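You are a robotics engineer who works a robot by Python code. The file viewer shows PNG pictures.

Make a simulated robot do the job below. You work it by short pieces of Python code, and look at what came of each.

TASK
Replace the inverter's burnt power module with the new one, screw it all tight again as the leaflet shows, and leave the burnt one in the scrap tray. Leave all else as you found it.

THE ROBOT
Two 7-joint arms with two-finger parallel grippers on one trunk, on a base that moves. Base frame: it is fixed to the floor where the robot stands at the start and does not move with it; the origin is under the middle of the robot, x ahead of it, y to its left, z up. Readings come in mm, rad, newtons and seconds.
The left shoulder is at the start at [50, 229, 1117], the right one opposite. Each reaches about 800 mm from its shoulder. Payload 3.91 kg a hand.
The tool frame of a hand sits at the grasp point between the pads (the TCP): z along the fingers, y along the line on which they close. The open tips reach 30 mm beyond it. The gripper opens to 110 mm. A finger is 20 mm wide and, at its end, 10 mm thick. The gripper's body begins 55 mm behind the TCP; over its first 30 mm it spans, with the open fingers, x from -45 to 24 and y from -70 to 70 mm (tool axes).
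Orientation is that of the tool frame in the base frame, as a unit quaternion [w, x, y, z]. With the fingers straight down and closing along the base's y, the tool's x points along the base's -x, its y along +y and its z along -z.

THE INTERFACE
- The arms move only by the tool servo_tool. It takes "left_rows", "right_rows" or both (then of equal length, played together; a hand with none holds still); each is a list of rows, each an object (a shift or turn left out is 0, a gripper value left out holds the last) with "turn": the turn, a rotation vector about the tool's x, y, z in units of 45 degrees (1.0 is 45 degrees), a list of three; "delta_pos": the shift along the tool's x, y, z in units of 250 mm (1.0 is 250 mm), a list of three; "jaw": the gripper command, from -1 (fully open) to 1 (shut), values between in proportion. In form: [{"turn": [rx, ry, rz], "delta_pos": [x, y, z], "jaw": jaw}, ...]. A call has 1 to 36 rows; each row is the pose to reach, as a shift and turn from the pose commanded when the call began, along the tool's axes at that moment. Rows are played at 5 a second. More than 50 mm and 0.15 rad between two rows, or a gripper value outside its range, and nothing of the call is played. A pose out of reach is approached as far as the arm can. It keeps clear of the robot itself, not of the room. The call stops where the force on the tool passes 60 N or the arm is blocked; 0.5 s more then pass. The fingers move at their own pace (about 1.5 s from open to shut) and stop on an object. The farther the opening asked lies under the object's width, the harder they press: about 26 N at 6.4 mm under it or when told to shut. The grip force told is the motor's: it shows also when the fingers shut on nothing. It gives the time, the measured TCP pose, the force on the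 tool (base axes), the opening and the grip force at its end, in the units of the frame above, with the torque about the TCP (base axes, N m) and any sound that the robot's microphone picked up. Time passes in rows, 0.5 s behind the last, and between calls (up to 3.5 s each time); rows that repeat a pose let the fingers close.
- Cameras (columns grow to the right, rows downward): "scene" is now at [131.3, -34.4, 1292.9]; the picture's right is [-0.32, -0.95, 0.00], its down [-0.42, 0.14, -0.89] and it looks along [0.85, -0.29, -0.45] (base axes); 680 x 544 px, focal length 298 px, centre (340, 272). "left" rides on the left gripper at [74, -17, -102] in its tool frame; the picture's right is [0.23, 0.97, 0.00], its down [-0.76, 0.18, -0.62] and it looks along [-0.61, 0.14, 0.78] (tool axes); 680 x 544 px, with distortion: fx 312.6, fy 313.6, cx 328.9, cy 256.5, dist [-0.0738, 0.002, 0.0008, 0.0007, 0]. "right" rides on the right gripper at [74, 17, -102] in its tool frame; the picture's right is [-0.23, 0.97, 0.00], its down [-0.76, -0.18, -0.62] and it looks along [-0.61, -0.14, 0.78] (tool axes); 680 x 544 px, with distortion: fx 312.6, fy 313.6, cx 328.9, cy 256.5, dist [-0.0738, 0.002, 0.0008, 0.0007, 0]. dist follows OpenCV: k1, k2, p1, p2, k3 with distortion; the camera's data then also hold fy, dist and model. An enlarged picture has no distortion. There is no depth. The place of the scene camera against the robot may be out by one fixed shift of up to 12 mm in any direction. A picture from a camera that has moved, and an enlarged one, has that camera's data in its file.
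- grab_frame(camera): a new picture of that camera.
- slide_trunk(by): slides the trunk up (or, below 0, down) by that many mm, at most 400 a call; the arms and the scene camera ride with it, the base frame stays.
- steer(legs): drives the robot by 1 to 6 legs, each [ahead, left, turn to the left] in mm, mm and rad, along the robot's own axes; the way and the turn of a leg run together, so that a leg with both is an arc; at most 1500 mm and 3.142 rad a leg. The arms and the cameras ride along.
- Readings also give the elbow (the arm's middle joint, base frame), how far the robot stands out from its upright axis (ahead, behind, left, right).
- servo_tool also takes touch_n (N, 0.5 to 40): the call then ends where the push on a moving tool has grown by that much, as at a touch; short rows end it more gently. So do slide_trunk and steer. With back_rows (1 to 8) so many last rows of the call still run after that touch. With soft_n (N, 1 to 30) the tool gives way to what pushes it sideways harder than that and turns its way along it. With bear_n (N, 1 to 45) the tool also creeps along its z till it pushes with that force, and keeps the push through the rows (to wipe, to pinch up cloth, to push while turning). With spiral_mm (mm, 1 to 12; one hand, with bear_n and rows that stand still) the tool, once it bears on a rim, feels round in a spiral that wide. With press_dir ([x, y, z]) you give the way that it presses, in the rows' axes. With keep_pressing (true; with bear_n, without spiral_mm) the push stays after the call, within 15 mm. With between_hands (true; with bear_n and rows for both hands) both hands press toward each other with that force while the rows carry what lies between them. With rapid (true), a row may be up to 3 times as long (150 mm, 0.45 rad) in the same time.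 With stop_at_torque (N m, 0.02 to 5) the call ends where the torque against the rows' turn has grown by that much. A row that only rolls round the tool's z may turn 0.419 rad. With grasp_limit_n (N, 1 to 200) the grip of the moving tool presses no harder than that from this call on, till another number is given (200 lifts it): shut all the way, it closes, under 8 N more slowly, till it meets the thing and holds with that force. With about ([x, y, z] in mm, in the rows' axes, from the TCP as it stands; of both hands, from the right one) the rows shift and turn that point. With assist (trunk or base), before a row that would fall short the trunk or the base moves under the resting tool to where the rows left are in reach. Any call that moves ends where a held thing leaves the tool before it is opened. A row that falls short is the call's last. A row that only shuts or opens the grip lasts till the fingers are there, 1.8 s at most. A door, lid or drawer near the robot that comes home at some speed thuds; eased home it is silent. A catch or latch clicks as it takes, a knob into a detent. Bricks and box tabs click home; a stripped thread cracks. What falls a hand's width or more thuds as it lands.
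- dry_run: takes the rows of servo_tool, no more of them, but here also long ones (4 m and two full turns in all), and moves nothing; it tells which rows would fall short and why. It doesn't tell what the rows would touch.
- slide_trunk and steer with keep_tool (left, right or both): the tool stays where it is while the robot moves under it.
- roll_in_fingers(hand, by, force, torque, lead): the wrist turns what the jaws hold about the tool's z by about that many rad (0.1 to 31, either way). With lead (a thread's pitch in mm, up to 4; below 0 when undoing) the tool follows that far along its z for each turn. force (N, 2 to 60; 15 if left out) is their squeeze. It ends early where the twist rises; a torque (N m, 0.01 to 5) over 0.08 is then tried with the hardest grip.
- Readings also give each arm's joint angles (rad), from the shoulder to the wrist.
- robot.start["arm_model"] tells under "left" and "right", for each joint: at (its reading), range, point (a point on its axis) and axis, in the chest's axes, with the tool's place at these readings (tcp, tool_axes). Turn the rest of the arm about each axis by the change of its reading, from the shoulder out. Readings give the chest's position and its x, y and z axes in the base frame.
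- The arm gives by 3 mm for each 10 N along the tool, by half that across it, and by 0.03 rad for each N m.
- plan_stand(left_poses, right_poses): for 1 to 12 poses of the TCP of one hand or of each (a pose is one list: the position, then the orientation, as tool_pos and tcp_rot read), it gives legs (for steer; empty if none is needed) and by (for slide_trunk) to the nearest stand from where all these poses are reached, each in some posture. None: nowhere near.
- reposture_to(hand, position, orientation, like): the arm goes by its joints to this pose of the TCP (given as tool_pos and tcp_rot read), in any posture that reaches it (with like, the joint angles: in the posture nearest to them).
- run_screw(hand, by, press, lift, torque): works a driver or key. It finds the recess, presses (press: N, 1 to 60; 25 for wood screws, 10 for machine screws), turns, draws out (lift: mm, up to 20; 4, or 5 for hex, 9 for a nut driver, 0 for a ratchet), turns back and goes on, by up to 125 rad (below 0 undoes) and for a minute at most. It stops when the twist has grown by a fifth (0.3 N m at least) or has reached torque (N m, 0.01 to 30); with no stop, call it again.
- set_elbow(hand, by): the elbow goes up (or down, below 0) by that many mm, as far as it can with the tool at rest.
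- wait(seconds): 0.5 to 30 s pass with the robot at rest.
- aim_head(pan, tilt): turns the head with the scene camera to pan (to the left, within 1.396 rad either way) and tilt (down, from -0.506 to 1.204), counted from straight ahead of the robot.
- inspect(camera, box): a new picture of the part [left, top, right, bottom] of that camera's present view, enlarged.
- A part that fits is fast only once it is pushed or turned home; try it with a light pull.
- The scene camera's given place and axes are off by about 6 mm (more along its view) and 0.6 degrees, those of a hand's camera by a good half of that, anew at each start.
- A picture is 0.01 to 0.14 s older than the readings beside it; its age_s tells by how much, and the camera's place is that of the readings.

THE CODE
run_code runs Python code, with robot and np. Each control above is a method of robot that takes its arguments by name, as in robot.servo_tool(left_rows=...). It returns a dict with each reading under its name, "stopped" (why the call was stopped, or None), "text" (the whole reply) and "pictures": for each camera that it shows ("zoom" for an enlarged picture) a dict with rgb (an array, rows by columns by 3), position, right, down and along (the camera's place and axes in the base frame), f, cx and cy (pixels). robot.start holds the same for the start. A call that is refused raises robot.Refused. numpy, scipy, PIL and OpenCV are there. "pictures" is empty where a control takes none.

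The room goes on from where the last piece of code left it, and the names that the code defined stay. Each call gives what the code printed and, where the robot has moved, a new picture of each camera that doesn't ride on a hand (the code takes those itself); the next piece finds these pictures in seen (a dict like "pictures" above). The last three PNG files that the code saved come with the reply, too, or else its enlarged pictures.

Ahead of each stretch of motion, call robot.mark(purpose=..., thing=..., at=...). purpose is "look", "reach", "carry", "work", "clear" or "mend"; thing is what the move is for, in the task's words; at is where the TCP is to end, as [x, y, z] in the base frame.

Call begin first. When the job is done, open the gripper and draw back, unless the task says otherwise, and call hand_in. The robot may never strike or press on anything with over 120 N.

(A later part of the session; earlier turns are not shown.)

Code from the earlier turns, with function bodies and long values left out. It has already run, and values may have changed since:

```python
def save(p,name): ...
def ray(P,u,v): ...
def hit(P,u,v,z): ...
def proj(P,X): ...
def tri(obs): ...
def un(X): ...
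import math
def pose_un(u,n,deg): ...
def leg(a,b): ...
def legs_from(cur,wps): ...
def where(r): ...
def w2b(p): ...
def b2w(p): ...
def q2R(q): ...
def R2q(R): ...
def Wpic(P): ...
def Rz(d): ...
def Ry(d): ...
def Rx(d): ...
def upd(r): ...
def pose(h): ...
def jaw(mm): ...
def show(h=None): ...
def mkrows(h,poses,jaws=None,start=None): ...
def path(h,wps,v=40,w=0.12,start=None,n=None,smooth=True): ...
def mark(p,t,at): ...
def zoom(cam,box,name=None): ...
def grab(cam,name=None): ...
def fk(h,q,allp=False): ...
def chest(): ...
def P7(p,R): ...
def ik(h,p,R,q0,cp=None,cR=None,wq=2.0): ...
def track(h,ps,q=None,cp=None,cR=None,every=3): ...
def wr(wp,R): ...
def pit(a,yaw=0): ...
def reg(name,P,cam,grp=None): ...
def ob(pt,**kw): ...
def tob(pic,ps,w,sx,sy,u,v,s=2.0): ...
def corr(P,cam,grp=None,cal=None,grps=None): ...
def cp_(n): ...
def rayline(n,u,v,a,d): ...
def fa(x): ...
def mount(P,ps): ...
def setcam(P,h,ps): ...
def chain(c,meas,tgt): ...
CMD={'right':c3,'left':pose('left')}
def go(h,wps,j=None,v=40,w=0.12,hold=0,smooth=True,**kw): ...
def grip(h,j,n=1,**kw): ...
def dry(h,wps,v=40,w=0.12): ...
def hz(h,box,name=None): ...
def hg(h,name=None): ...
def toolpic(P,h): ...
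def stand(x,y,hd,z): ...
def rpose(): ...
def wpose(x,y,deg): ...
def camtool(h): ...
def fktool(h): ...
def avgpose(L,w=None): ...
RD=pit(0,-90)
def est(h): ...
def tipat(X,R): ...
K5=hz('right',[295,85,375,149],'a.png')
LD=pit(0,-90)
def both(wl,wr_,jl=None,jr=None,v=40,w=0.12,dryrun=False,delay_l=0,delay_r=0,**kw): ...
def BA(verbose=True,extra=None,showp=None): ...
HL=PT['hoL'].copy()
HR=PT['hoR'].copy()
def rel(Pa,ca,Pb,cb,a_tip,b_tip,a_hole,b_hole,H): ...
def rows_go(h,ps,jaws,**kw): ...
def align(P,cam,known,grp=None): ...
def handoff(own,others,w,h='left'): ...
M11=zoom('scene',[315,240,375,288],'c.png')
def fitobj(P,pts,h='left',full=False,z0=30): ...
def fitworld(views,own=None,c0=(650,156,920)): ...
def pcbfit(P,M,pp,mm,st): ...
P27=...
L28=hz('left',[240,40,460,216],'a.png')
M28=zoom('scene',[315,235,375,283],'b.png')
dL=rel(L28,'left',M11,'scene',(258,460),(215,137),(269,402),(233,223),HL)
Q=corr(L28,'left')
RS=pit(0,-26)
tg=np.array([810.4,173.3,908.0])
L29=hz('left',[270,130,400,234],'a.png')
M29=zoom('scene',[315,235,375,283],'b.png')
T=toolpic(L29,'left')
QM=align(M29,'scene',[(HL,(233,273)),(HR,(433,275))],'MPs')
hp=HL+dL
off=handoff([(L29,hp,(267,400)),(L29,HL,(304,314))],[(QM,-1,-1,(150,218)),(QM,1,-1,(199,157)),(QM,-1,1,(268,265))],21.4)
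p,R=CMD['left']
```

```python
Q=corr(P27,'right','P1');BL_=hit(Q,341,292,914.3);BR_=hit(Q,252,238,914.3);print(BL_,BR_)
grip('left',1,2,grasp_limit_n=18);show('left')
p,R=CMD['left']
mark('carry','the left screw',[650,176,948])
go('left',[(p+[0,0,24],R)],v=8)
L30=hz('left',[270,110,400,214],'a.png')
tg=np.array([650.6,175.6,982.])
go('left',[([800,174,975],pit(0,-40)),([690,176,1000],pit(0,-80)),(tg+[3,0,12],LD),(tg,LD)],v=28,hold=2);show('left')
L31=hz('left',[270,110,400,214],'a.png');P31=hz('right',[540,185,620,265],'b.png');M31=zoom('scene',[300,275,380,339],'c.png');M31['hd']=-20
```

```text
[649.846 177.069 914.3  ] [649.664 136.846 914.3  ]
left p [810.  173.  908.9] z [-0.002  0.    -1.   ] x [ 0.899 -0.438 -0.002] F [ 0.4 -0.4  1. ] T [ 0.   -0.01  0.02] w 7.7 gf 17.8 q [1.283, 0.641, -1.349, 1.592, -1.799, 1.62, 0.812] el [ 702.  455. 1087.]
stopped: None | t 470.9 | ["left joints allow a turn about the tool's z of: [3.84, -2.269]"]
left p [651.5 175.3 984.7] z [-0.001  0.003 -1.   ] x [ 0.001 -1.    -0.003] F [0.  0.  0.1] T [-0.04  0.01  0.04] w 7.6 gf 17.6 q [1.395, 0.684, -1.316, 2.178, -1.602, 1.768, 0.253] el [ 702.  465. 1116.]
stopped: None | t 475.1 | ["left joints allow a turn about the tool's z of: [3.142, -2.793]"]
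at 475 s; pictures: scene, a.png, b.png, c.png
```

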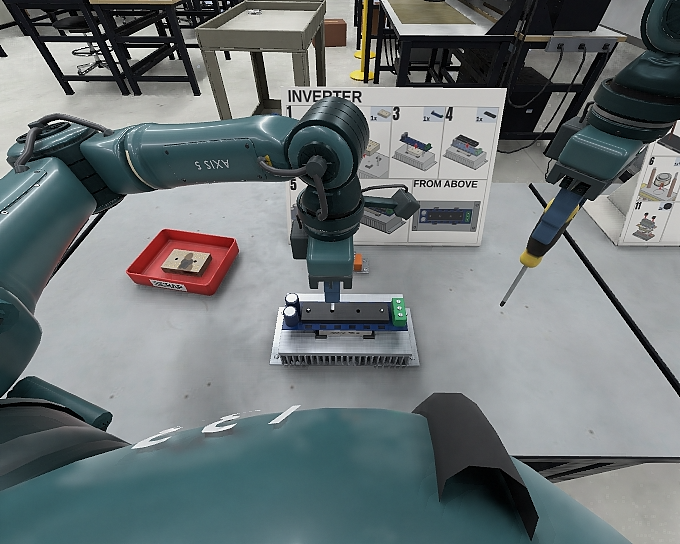

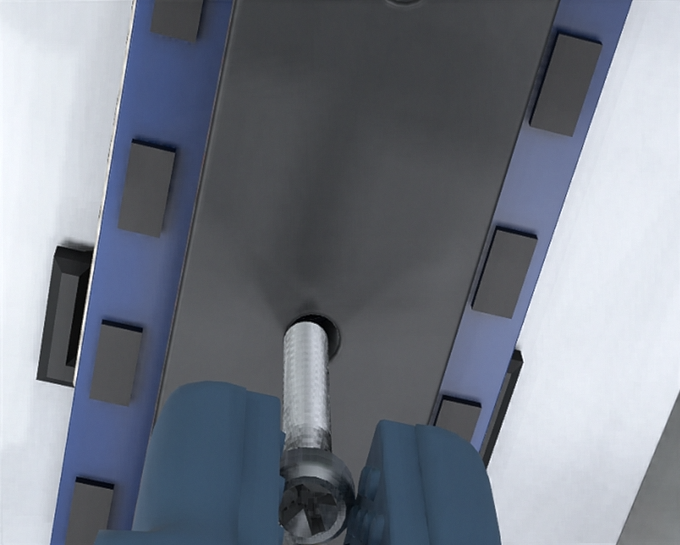

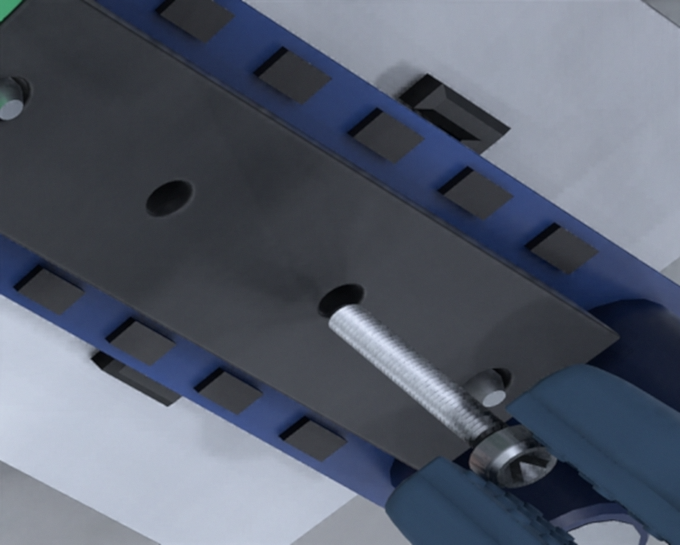

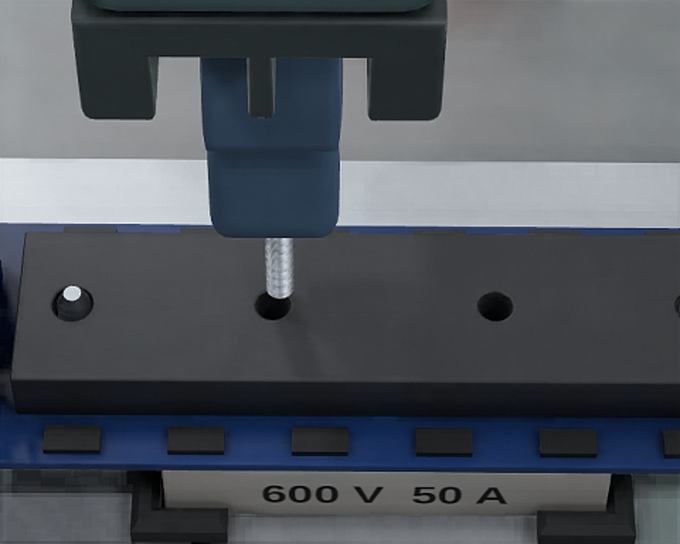

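```python
def rel3(items,H):
    obs=[]
    for P,c,g,tip,hh in items:
        Q=corr(P,c,g);o,d=ray(Q,*hh);Q['position']=Q['position']+(H-o)-d*((H-o)@d);obs.append((Q,*tip))
    X,e=tri(obs);print('tip-hole',(X-H).round(2),e);return X-H
d=rel3([(L31,'left',None,(306,341),(313,340)),(M31,'scene',None,(280,288),(273,305)),(P31,'right','P1',(344,316),(341,300))],BL_)
dh=rel3([(L31,'left',None,(312,511),(313,340)),(P31,'right','P1',(525,468),(341,300))],BL_)
T=toolpic(L31,'left');print(hit(T,306,341,63),hit(T,312,511,27.5))
```

```text
tip-hole [ 1.18 -1.29  3.73] [0.06, 0.02, 0.08]
tip-hole [ 1.01 -2.25 42.97] [0.21, 0.21]
[ 1.586 -0.353 63.   ] [ 0.555  0.421 27.5  ]
at 475 s; pictures: none, as the robot has not moved
```

```python
p,R=CMD['left']
go('left',[(p+[-0.7,0.7,-1.8],R)],v=3,hold=1);show('left')
L32=hz('left',[270,110,400,214],'a.png');P32=hz('right',[540,185,620,265],'b.png');M32=zoom('scene',[300,275,380,339],'c.png');M32['hd']=-20
```

```text
left p [650.5 176.4 980.6] z [-0.001  0.006 -1.   ] x [ 0.004 -1.    -0.006] F [-0.4  0.2  0.3] T [0.01 0.02 0.03] w 7.6 gf 17.5 q [1.388, 0.688, -1.321, 2.183, -1.609, 1.765, 0.255] el [ 703.  468. 1118.]
stopped: None | t 475.8 | ["left joints allow a turn about the tool's z of: [3.142, -2.793]"]
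at 476 s; pictures: scene, a.png, b.png, c.png
```

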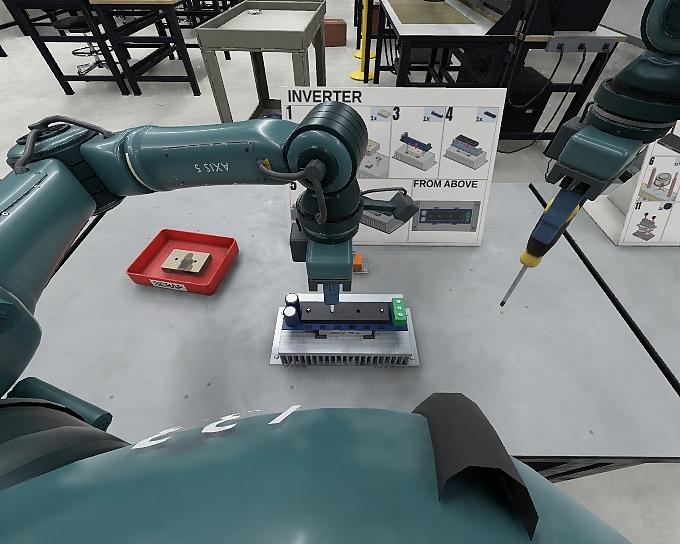

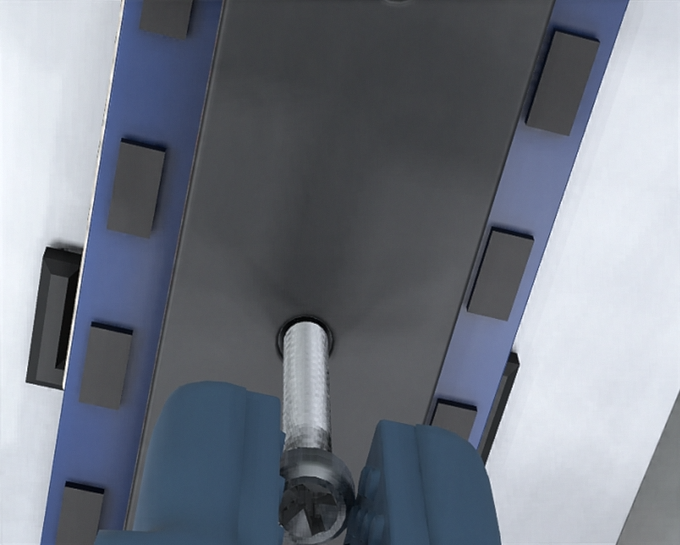

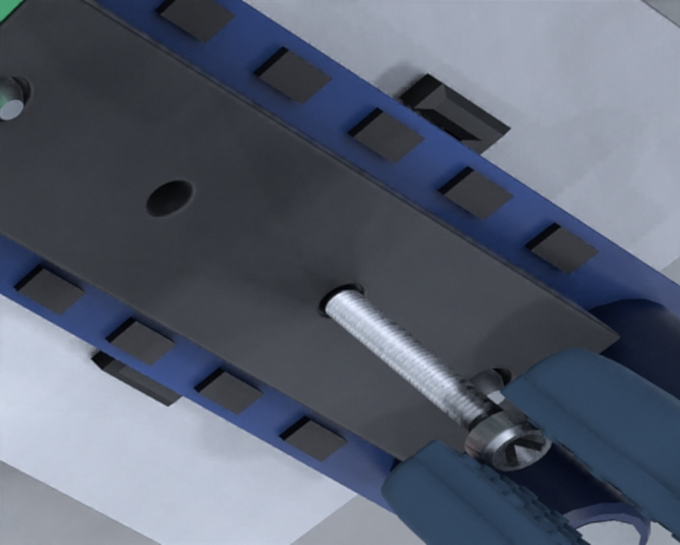

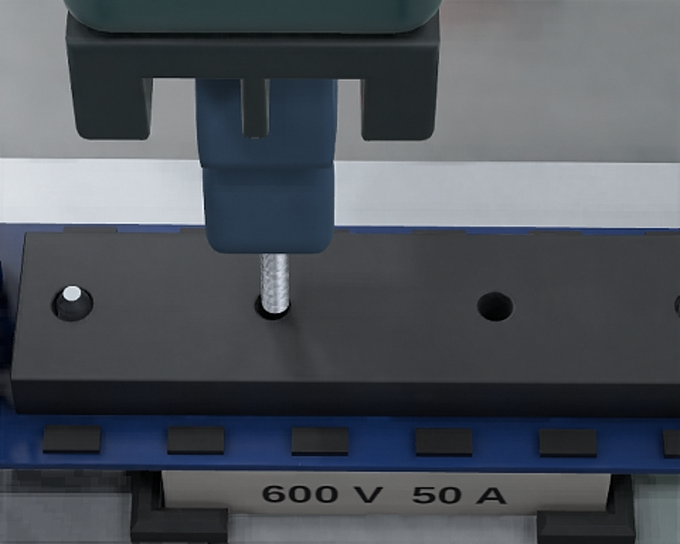

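```python
p,R=CMD['left'];p_in=p.copy()
go('left',[(p+[0,0,-34],R)],v=2.5,touch_n=3.5);show('left');print(CMD['left'][0]-p_in)
L33=hz('left',[270,130,400,234],'a.png');P33=hz('right',[540,185,620,265],'b.png')
```

```text
left p [650.  176.4 950.5] z [ 0.001  0.004 -1.   ] x [ 0.004 -1.    -0.004] F [ 0.9 -0.5  0.1] T [ 0.    0.02 -0.04] w 7.7 gf 17.8 q [1.328, 0.695, -1.368, 2.182, -1.696, 1.717, 0.241] el [ 702.  466. 1101.]
stopped: stopped in row 15 (left hand): the force on the tool changed by as much as was asked; the commanded pose now lies on the row's line, as far along as the tool got | t 479.4 | ["left joints allow a turn about the tool's z of: [3.142, -2.793]", "stopped in row 15 (left hand): the force on the tool changed by as much as was asked; the commanded pose now lies on the row's line, as far along as the tool got"]
[  0.      0.    -30.012]
at 479 s; pictures: scene, a.png, b.png
```

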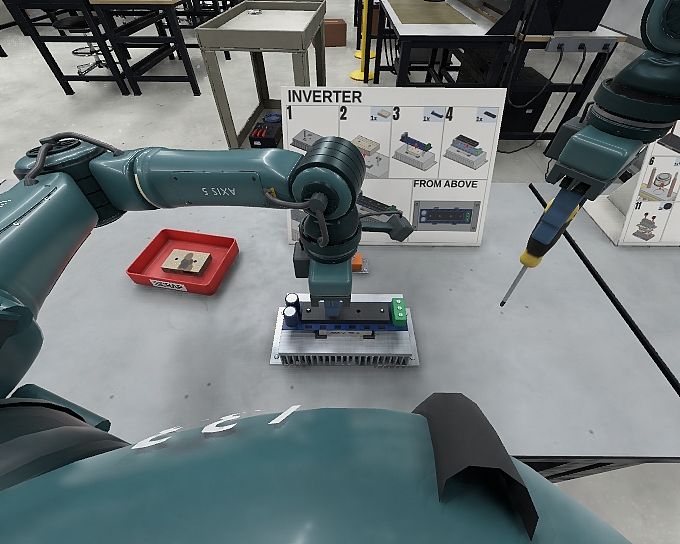

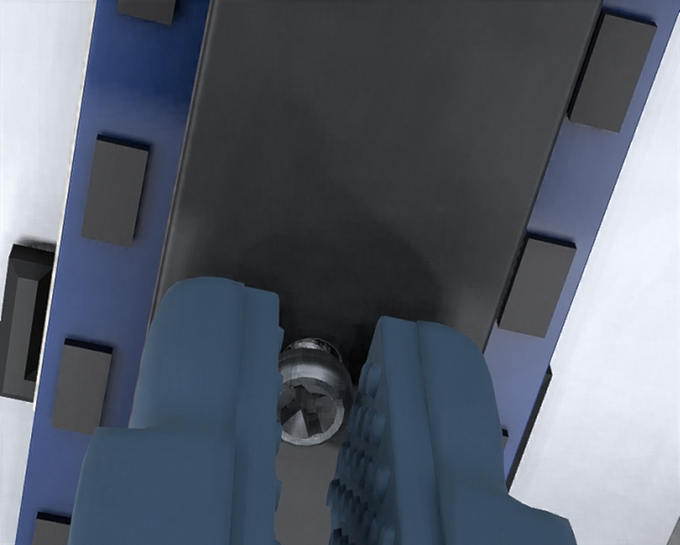

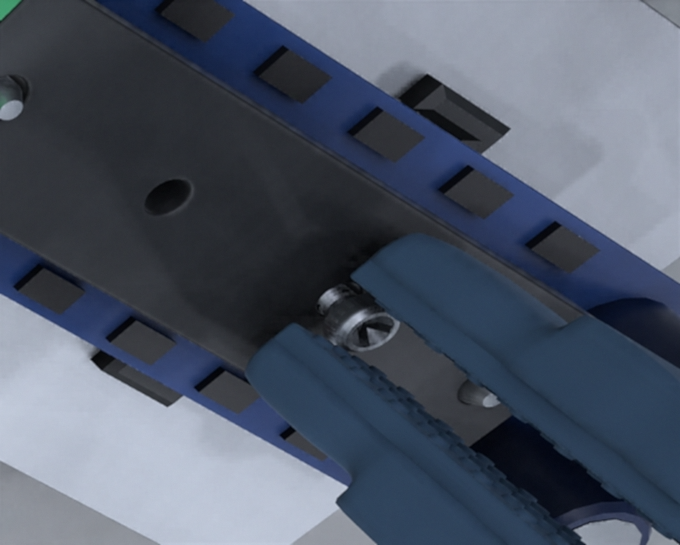

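```python
mark('work','the left screw',[650,176.4,948])
r=upd(robot.roll_in_fingers(hand='left',by=18,force=15,lead=0.8));show('left')
L34=zoom('left',[270,130,400,234],'a.png');P34=hz('right',[540,185,620,265],'b.png')
```

```text
left p [649.6 175.6 948. ] z [-0.006  0.003 -1.   ] x [-0.741  0.671  0.006] F [0.2 0.3 0.3] T [ 0.    0.   -0.03] w 14.8 gf 0.1 q [1.274, 0.689, -1.318, 2.18, -1.719, 1.752, -2.084] el [ 698.  471. 1088.]
stopped: None | t 531.2 | ['fingers rolled: 17.994', 'strokes: 7']
at 531 s; pictures: scene, a.png, b.png
```

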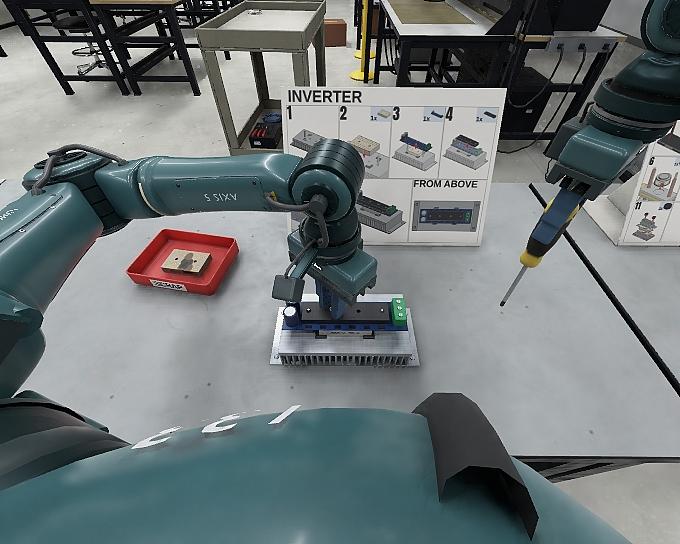

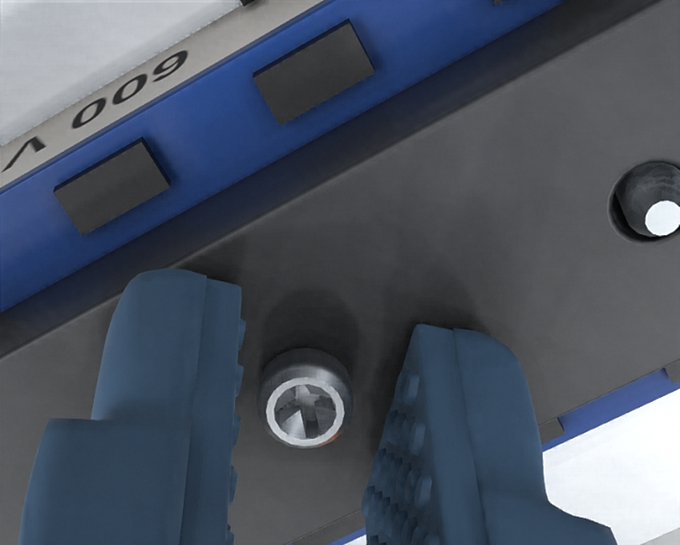

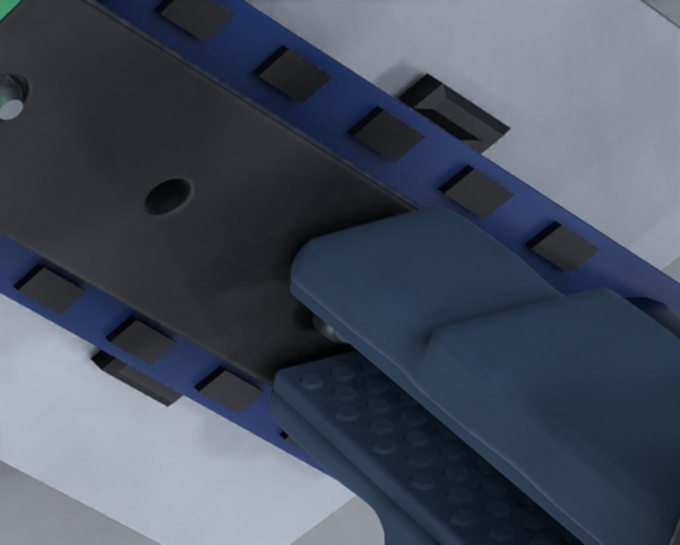

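```python
CMD['left']=est('left');p,R=CMD['left'];yaw=math.degrees(math.atan2(R[1,0],R[0,0]))-360;print(p,yaw)
mark('reach','the right screw',[809.6,137,908])
RS=pit(0,-68)
wp=[(p+[0,0,22],R),([700,165,985],pit(0,yaw+65)),([795,140,962],pit(0,-80)),([809.6,137,930],RS),([809.6,137,914],RS)]
ps=path('left',wp,28,0.145,start=CMD['left']);ps+=[ps[-1]];print(len(ps))
rows_go('left',ps,[None]*3+[jaw(21)]*(len(ps)-3));show('left')
L35=hz('left',[270,130,400,234],'a.png');M35=zoom('scene',[315,235,375,283],'b.png');M35['hd']=-20;P35=hz('right',[540,185,620,265],'c.png')
```

```text
[649.824 175.647 947.581] -222.27735229955937
23
left p [811.1 137.2 915.7] z [ 0.  0. -1.] x [ 0.379 -0.925  0.   ] F [-0.5 -0.8 -0.4] T [-0.    0.01  0.  ] w 20.5 gf 0.0 q [1.283, 0.525, -1.314, 1.501, -1.827, 1.658, 0.098] el [ 707.  416. 1085.]
stopped: None | t 535.9 | ["left joints allow a turn about the tool's z of: [2.967, -2.967]"]
at 536 s; pictures: scene, a.png, b.png, c.png
```

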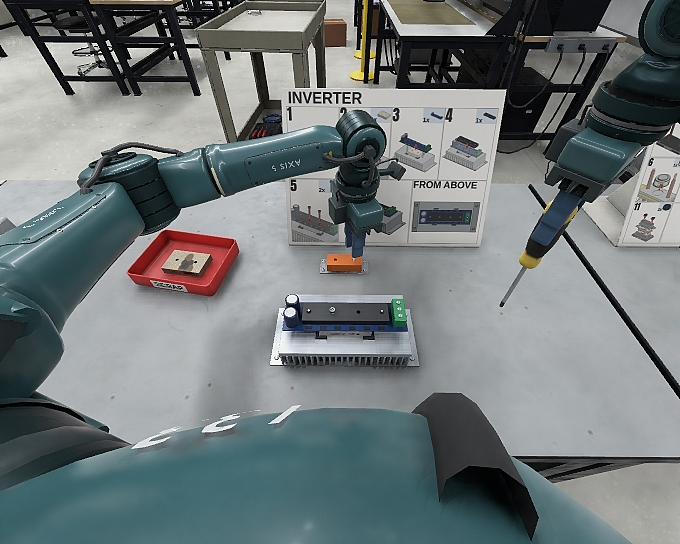

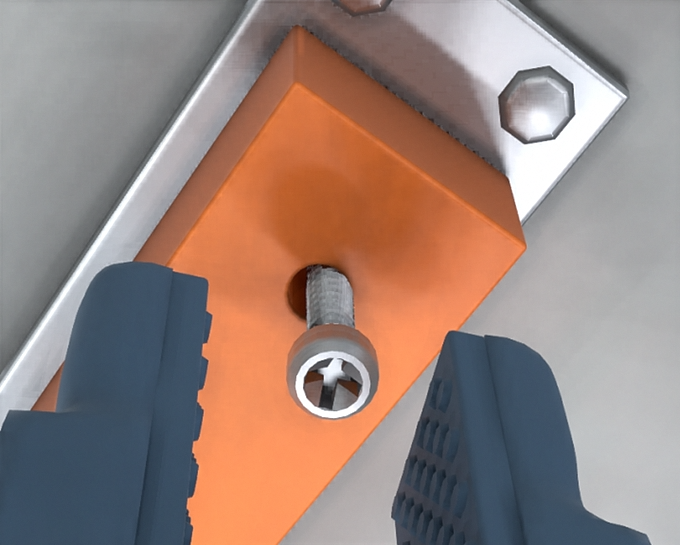

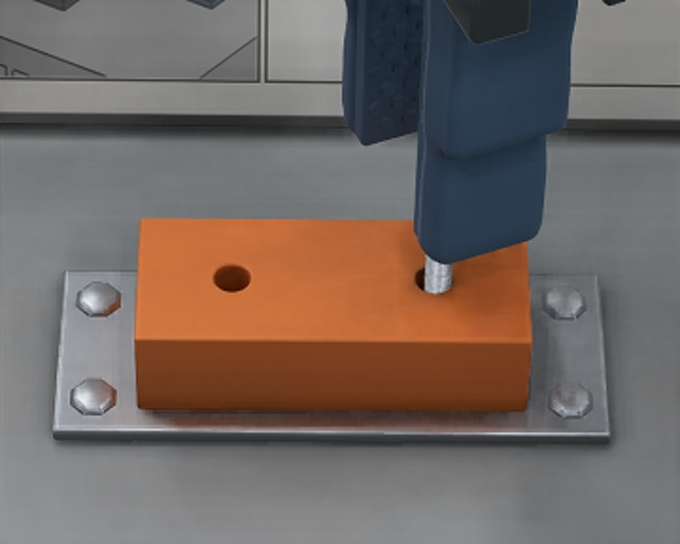

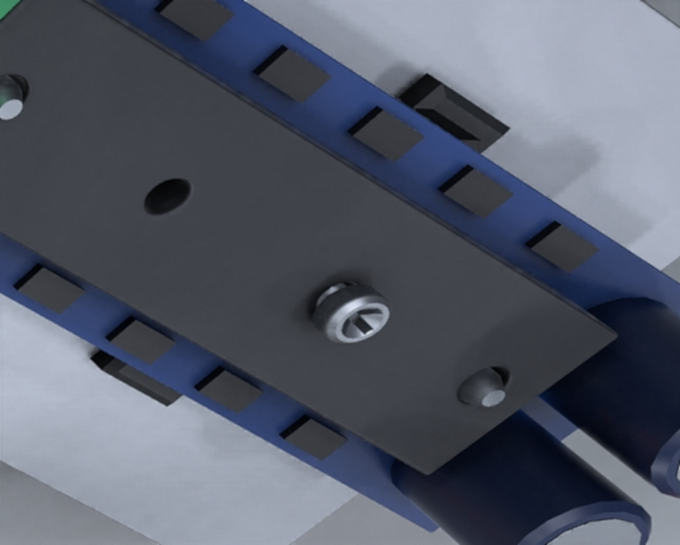

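```python
T=toolpic(L35,'left');e=est('left');zt=e[0][2]-881.5;print(e[0],zt)
hh=hit(T,333,384,zt);ho=hit(T,319,294,zt+20.4);print(hh,ho)
p,R=CMD['left'];G4=p+R@[0.6*hh[0],0.6*(ho[1]+hh[1])/2,zt-26.8];print(G4)
go('left',[(G4,R)],v=5,hold=1)
grip('left',1,2,grasp_limit_n=18);show('left')
L36=hz('left',[270,130,400,234],'a.png')
mark('carry','the right screw',[650,136.5,948])
go('left',[(G4+[0,0,24],R)],v=8)
tg=np.array([649.3,136.6,981.5])
go('left',[([800,137,975],pit(0,-72)),([690,136.6,1000],pit(0,-88)),(tg+[3,0,12],LD),(tg,LD)],v=28,hold=2);show('left')
L37=hz('left',[270,110,400,214],'a.png');P37=hz('right',[520,170,600,250],'b.png');M37=zoom('scene',[320,275,400,339],'c.png');M37['hd']=-20
```

```text
[811.188 137.194 915.823] 34.32321208639735
[-0.208  2.736 34.323] [-0.883  1.67  54.723]
[808.328 136.62  906.477]
left p [808.8 138.2 907.2] z [ 0.002 -0.001 -1.   ] x [ 0.377 -0.926  0.001] F [ 0.4 -0.2  0.4] T [-0.01 -0.02  0.01] w 8.1 gf 17.0 q [1.267, 0.529, -1.323, 1.51, -1.84, 1.642, 0.101] el [ 707.  419. 1081.]
stopped: None | t 538.2 | ["left joints allow a turn about the tool's z of: [3.142, -2.967]"]
left p [649.3 138.5 981.2] z [-0.001 -0.004 -1.   ] x [ 0.001 -1.     0.004] F [-0.3 -0.1 -0.2] T [-0.02  0.    0.  ] w 8.1 gf 17.6 q [1.442, 0.569, -1.386, 2.087, -1.611, 1.719, 0.283] el [ 713.  429. 1124.]
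stopped: None | t 542.1 | ["left joints allow a turn about the tool's z of: [3.142, -2.618]"]
at 542 s; pictures: scene, a.png, b.png, c.png
```

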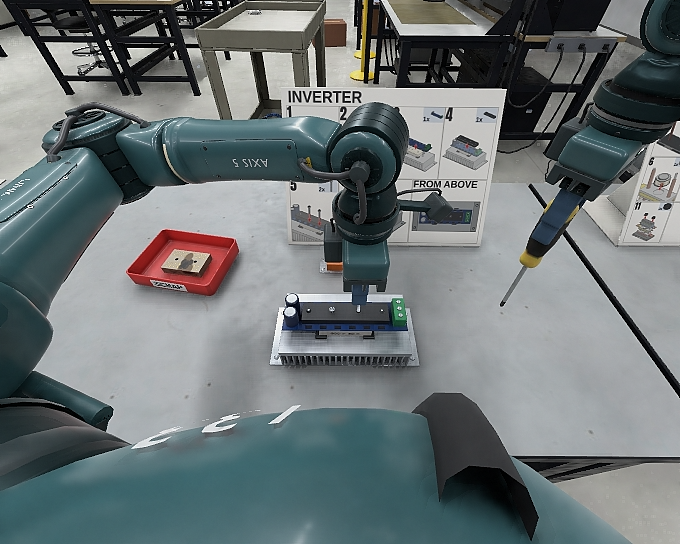

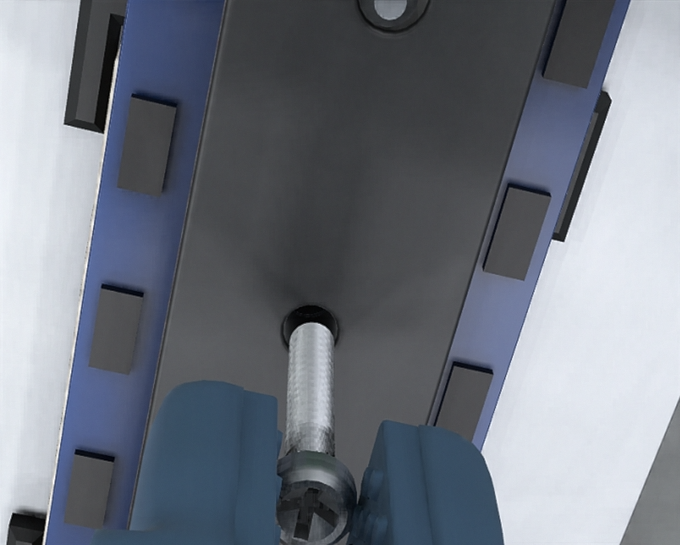

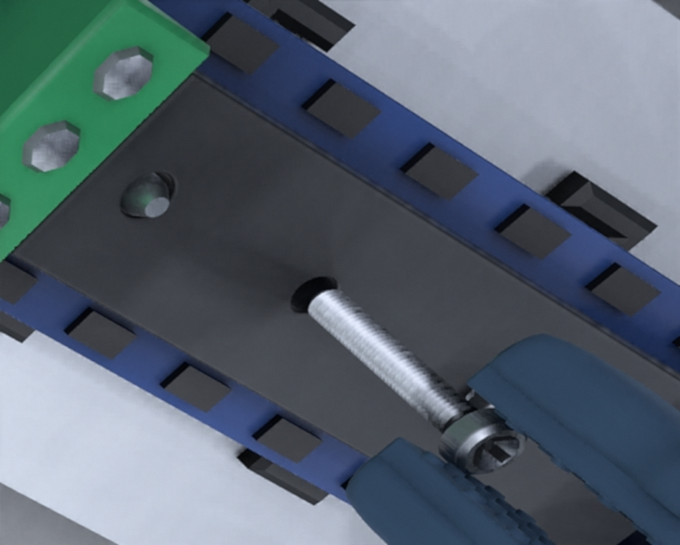

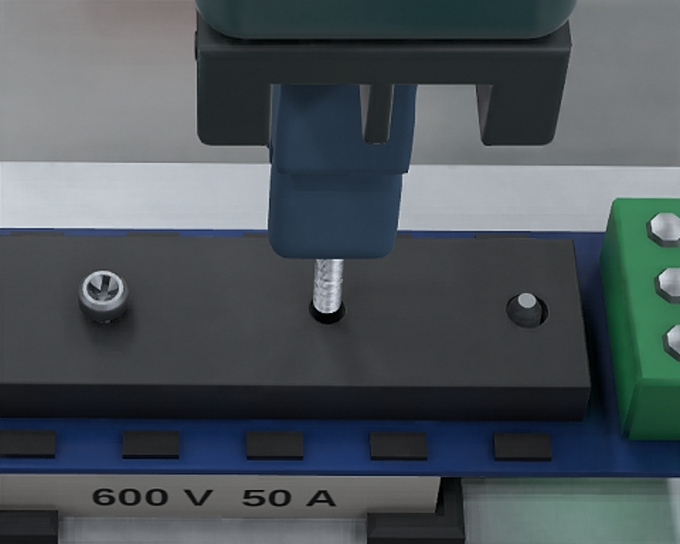

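```python
d=rel3([(L37,'left',None,(311,342),(310,329)),(M37,'scene',None,(327,303),(327,309)),(P37,'right','P1',(323,301),(314,294))],BR_)
if np.linalg.norm(d[:2])<0.7:
    p,R=CMD['left'];p_in=p.copy()
    go('left',[(p+[0,0,-36],R)],v=2.5,touch_n=3.5);show('left');print(CMD['left'][0]-p_in)
    L38=hz('left',[270,130,400,234],'a.png');P38=hz('right',[520,170,600,250],'b.png')
```

```text
tip-hole [-0.15  0.25  2.17] [0.29, 0.13, 0.2]
left p [649.6 137.3 948.4] z [-0.001 -0.004 -1.   ] x [ 0.001 -1.     0.004] F [-0.1 -0.3 -0.8] T [ 0.02 -0.01 -0.01] w 8.1 gf 17.2 q [1.384, 0.574, -1.435, 2.086, -1.693, 1.672, 0.271] el [ 710.  430. 1109.]
stopped: stopped in row 17 (left hand): the force on the tool changed by as much as was asked; the commanded pose now lies on the row's line, as far along as the tool got | t 546.0 | ["left joints allow a turn about the tool's z of: [3.142, -2.793]", "stopped in row 17 (left hand): the force on the tool changed by as much as was asked; the commanded pose now lies on the row's line, as far along as the tool got"]
[  0.      0.    -32.943]
at 546 s; pictures: scene, a.png, b.png
```

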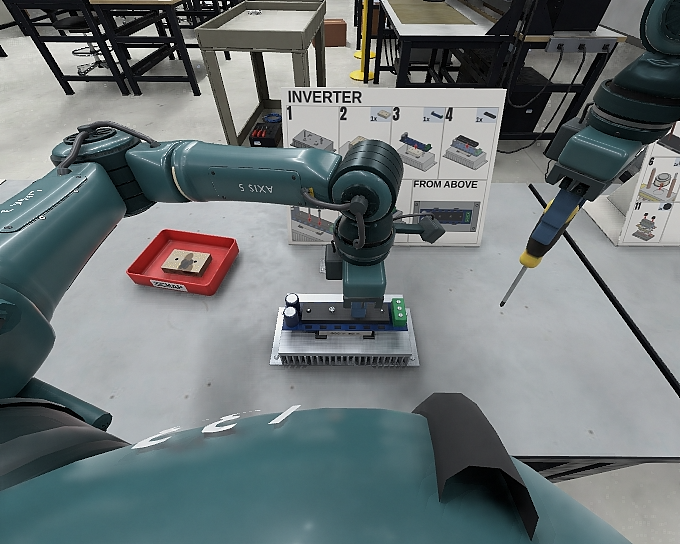

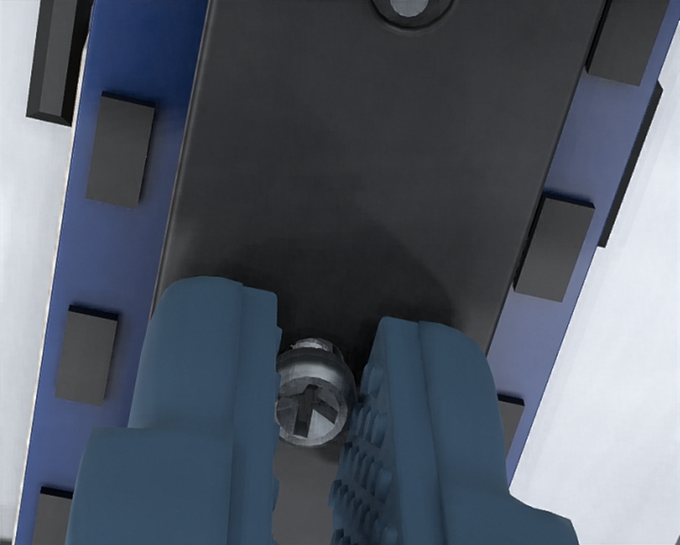

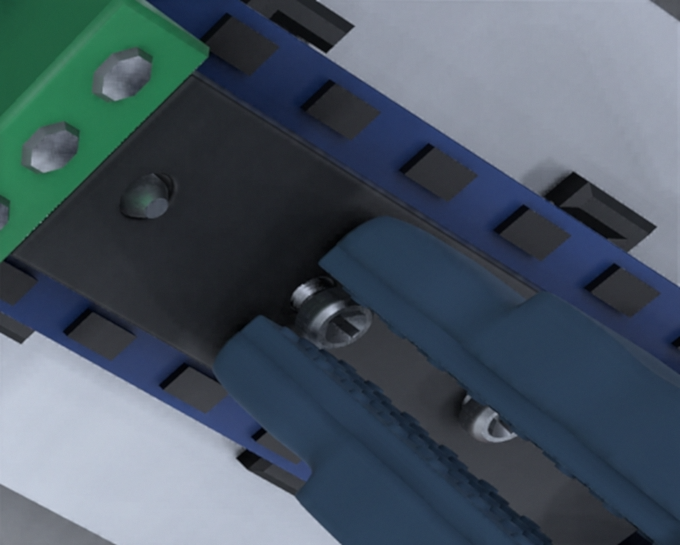

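```python
mark('work','the right screw',[650,136.5,947])
r=upd(robot.roll_in_fingers(hand='left',by=18,force=15,lead=0.8));show('left')
L39=zoom('left',[270,130,400,234],'a.png')
```

```text
left p [649.1 136.1 945.8] z [-0.013  0.01  -1.   ] x [-0.743  0.669  0.016] F [-0.1 -0.6  0.2] T [-0.02 -0.01  0.01] w 15.2 gf 0.1 q [1.354, 0.56, -1.412, 2.066, -1.698, 1.7, -2.044] el [ 710.  429. 1103.]
stopped: None | t 597.9 | ['fingers rolled: 17.994', 'strokes: 7']
at 598 s; pictures: scene, a.png
```

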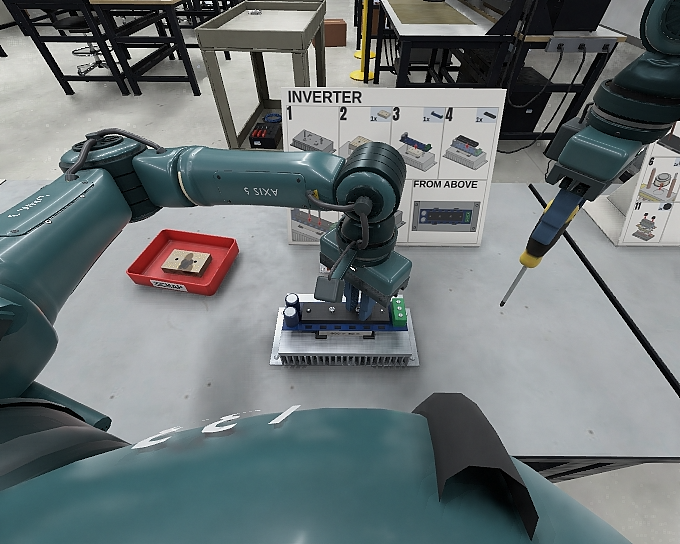

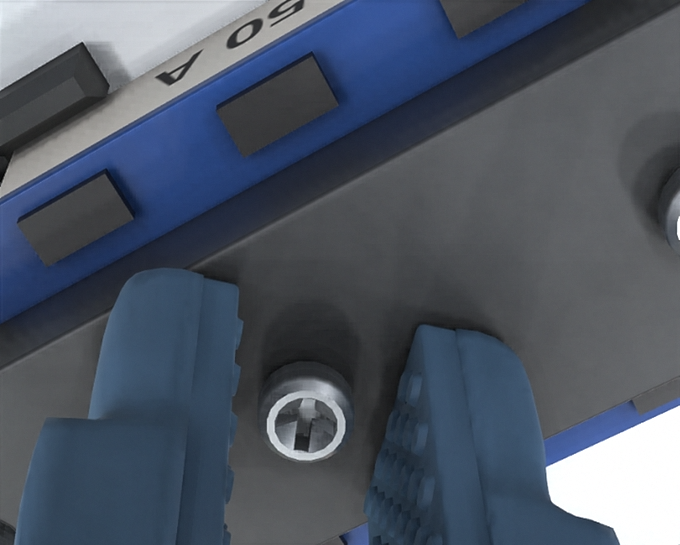

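```python
CMD['left']=est('left');p,R=CMD['left']
mark('clear','the right screw',[720,430,1020])
go('left',[(p+[0,0,25],R),([660,190,1010],pit(0,140)),([720,430,1020],pit(0,140))],v=35);show()
P40=hz('right',[530,175,610,255],'b.png');M40=zoom('scene',[300,275,380,339],'c.png');M40['hd']=-20;L40=hg('left','a.png')
```

```text
left p [ 721.6  431.3 1019.6] z [-0.002  0.    -1.   ] x [-0.763  0.646  0.002] F [ 0.8 -0.2 -0.1] T [-0.01 -0.02  0.02] w 15.2 gf 0.0 q [1.389, 1.557, -1.213, 2.166, -1.471, 1.719, -2.88] el [ 537.  662. 1164.]
right p [ 683.4 -100.6 1075.7] z [ 0.001 -0.002 -1.   ] x [-0.765 -0.645  0.   ] F [ 0.4 -0.2 -0.8] T [ 0.01 -0.02 -0.01] w 31.4 gf 21.6 q [1.887, 0.571, -1.672, 1.635, 1.84, -1.627, 0.01] el [ 442. -278. 1243.]
stopped: None | t 600.8 | ["left joints allow a turn about the tool's z of: [0.0, -5.76]"]
at 601 s; pictures: scene, b.png, c.png, a.png
```

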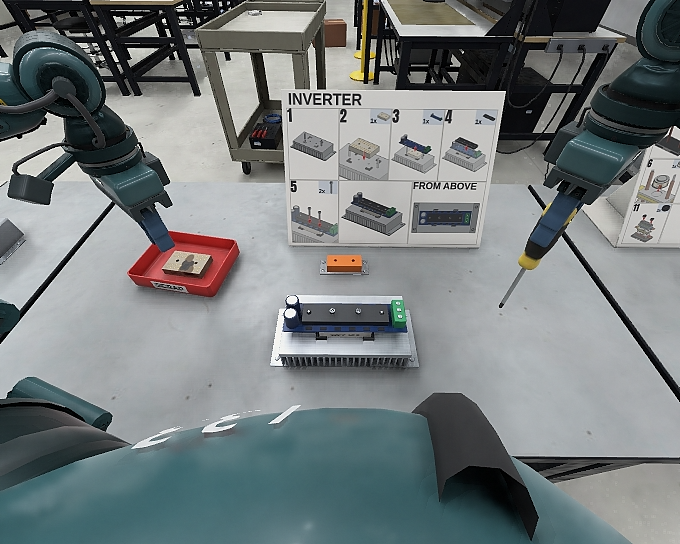

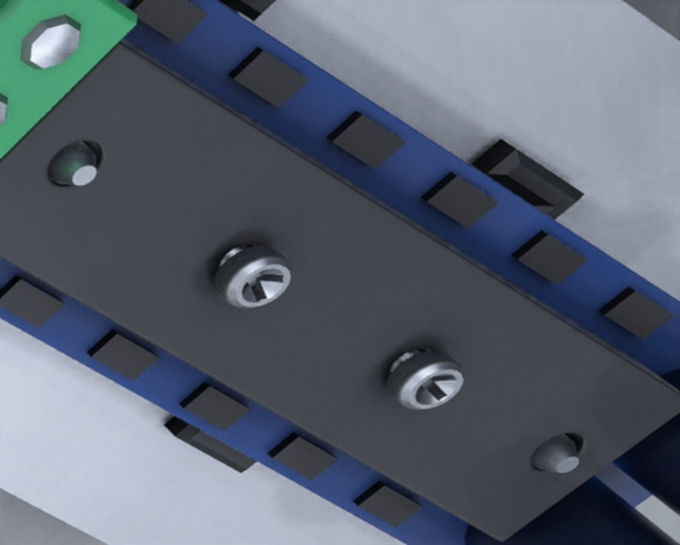

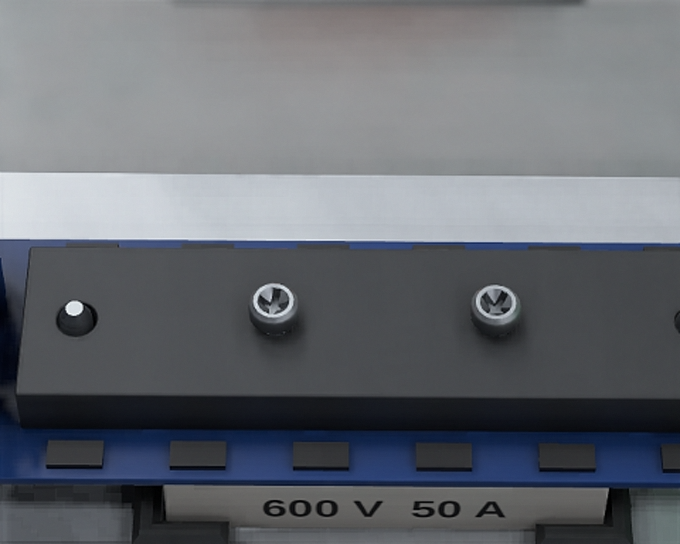

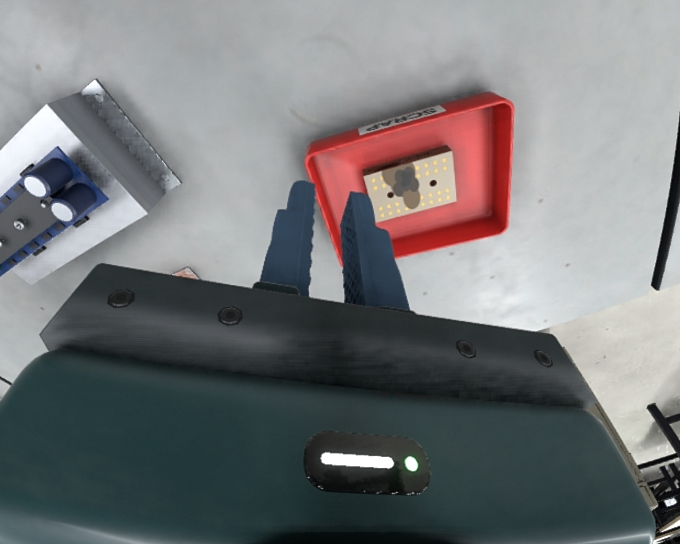

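```python
Q=corr(P40,'right','P1');QM=align(M40,'scene',[('pinL',(74,309))],'MPs')
S1=tri([(Q,263,285),(QM,495,301)]);S2=tri([(Q,438,388),(QM,273,299)]);print(S1,S2)
K7=hz('right',[295,85,375,149],'a.png');K7s=zoom('scene',[470,240,560,312],'b.png');K7s['hd']=-20
```

```text
(array([649.821, 136.436, 920.612]), [0.01, 0.01]) (array([649.67 , 176.259, 920.881]), [0.06, 0.06])
at 601 s; pictures: a.png, b.png
```

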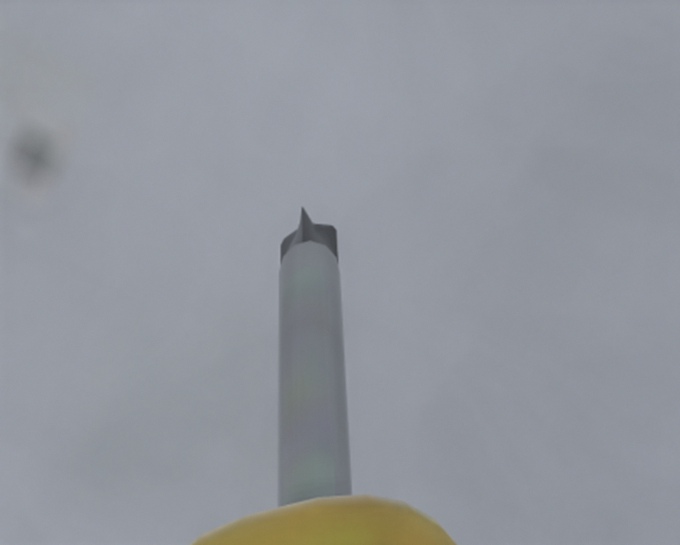

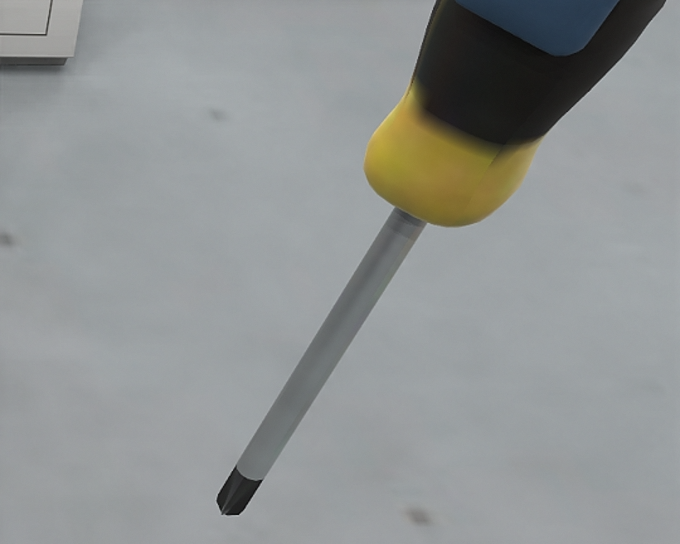

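```python
T=toolpic(K7,'right');print(hit(T,303,206,183),hit(toolpic(K5,'right'),303,221,183))
TIP=np.array([6.3,0.7,187.])
CMD['right']=avgpose([CMD['right'],est('right')]);
tg=tipat([649.8,136.4,928],RD)
mark('reach','the right screw',tg[0])
go('right',[([680,-70,1100],pit(0,-132)),([655,60,1142],pit(0,-100)),(tg[0]+[0,-8,14],RD),tg],v=28,hold=2);show('right')
K8=hz('right',[295,85,375,149],'a.png');K8s=zoom('scene',[320,270,400,334],'b.png');K8s['hd']=-20
```

```text
[  8.799   1.152 183.   ] [  7.396   0.833 183.   ]
right p [ 647.9  142.  1115.5] z [ 0.  0. -1.] x [-0.001 -1.     0.   ] F [-0.5 -0.4 -0.4] T [ 0.01 -0.01 -0.04] w 31.4 gf 22.0 q [1.925, 0.002, -1.487, 1.546, 1.925, -1.658, -0.34] el [ 532. -133. 1273.]
stopped: None | t 603.6 | ["right joints allow a turn about the tool's z of: [3.84, -2.618]"]
at 604 s; pictures: scene, a.png, b.png
```

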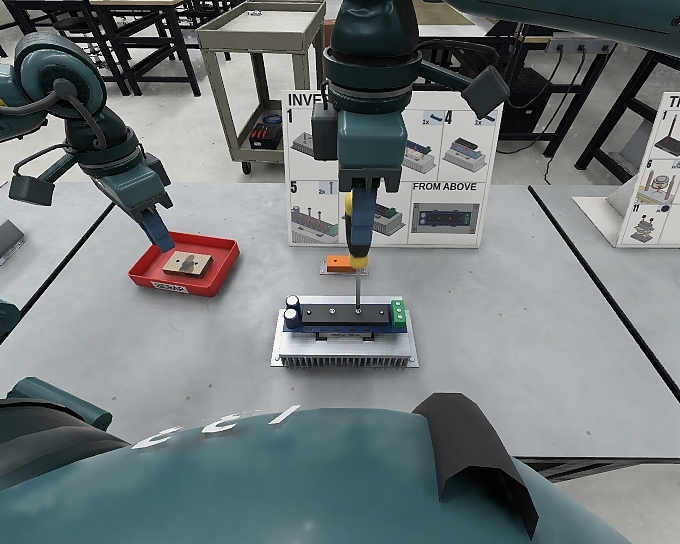

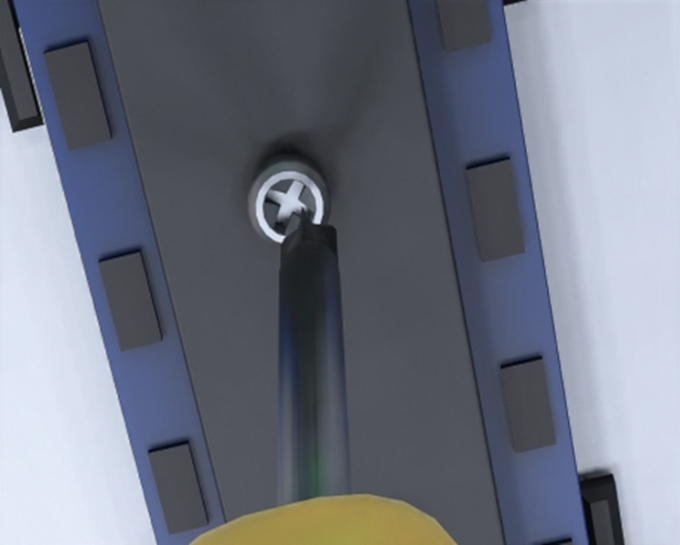

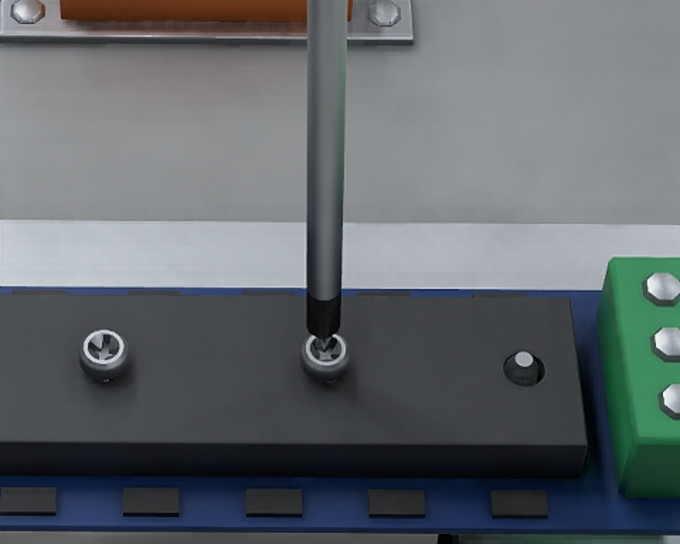

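```python
d=rel3([(K8,'right',None,(307,230),(290,205)),(K8s,'scene',None,(323,342),(324,348))],S1[0])
p,R=CMD['right']
mark('work','the right screw',[650,142,1105])
go('right',[(p+[-0.7*d[0],-0.7*d[1],max(0,5-d[2])*0],R)],v=3)
r=upd(robot.run_screw(hand='right',by=25,press=12,lift=4));show('right')
K9s=zoom('scene',[320,270,400,334],'b.png');K9=zoom('right',[295,85,375,149],'a.png')
```

```text
tip-hole [-1.77  1.06  5.13] [0.64, 0.64]
right p [ 650.2  136.6 1103.9] z [ 0.029  0.015 -0.999] x [-0.714 -0.7   -0.031] F [ 0.3 -0.4  1.4] T [ 0.03  0.05 -0.01] w 31.4 gf 21.9 q [1.911, 0.038, -1.504, 1.604, 1.89, -1.613, 0.466] el [ 534. -143. 1268.]
stopped: the twist has grown | t 660.9 | ['turned: 13.579', 'stopped: the twist has grown']
at 661 s; pictures: scene, b.png, a.png
```

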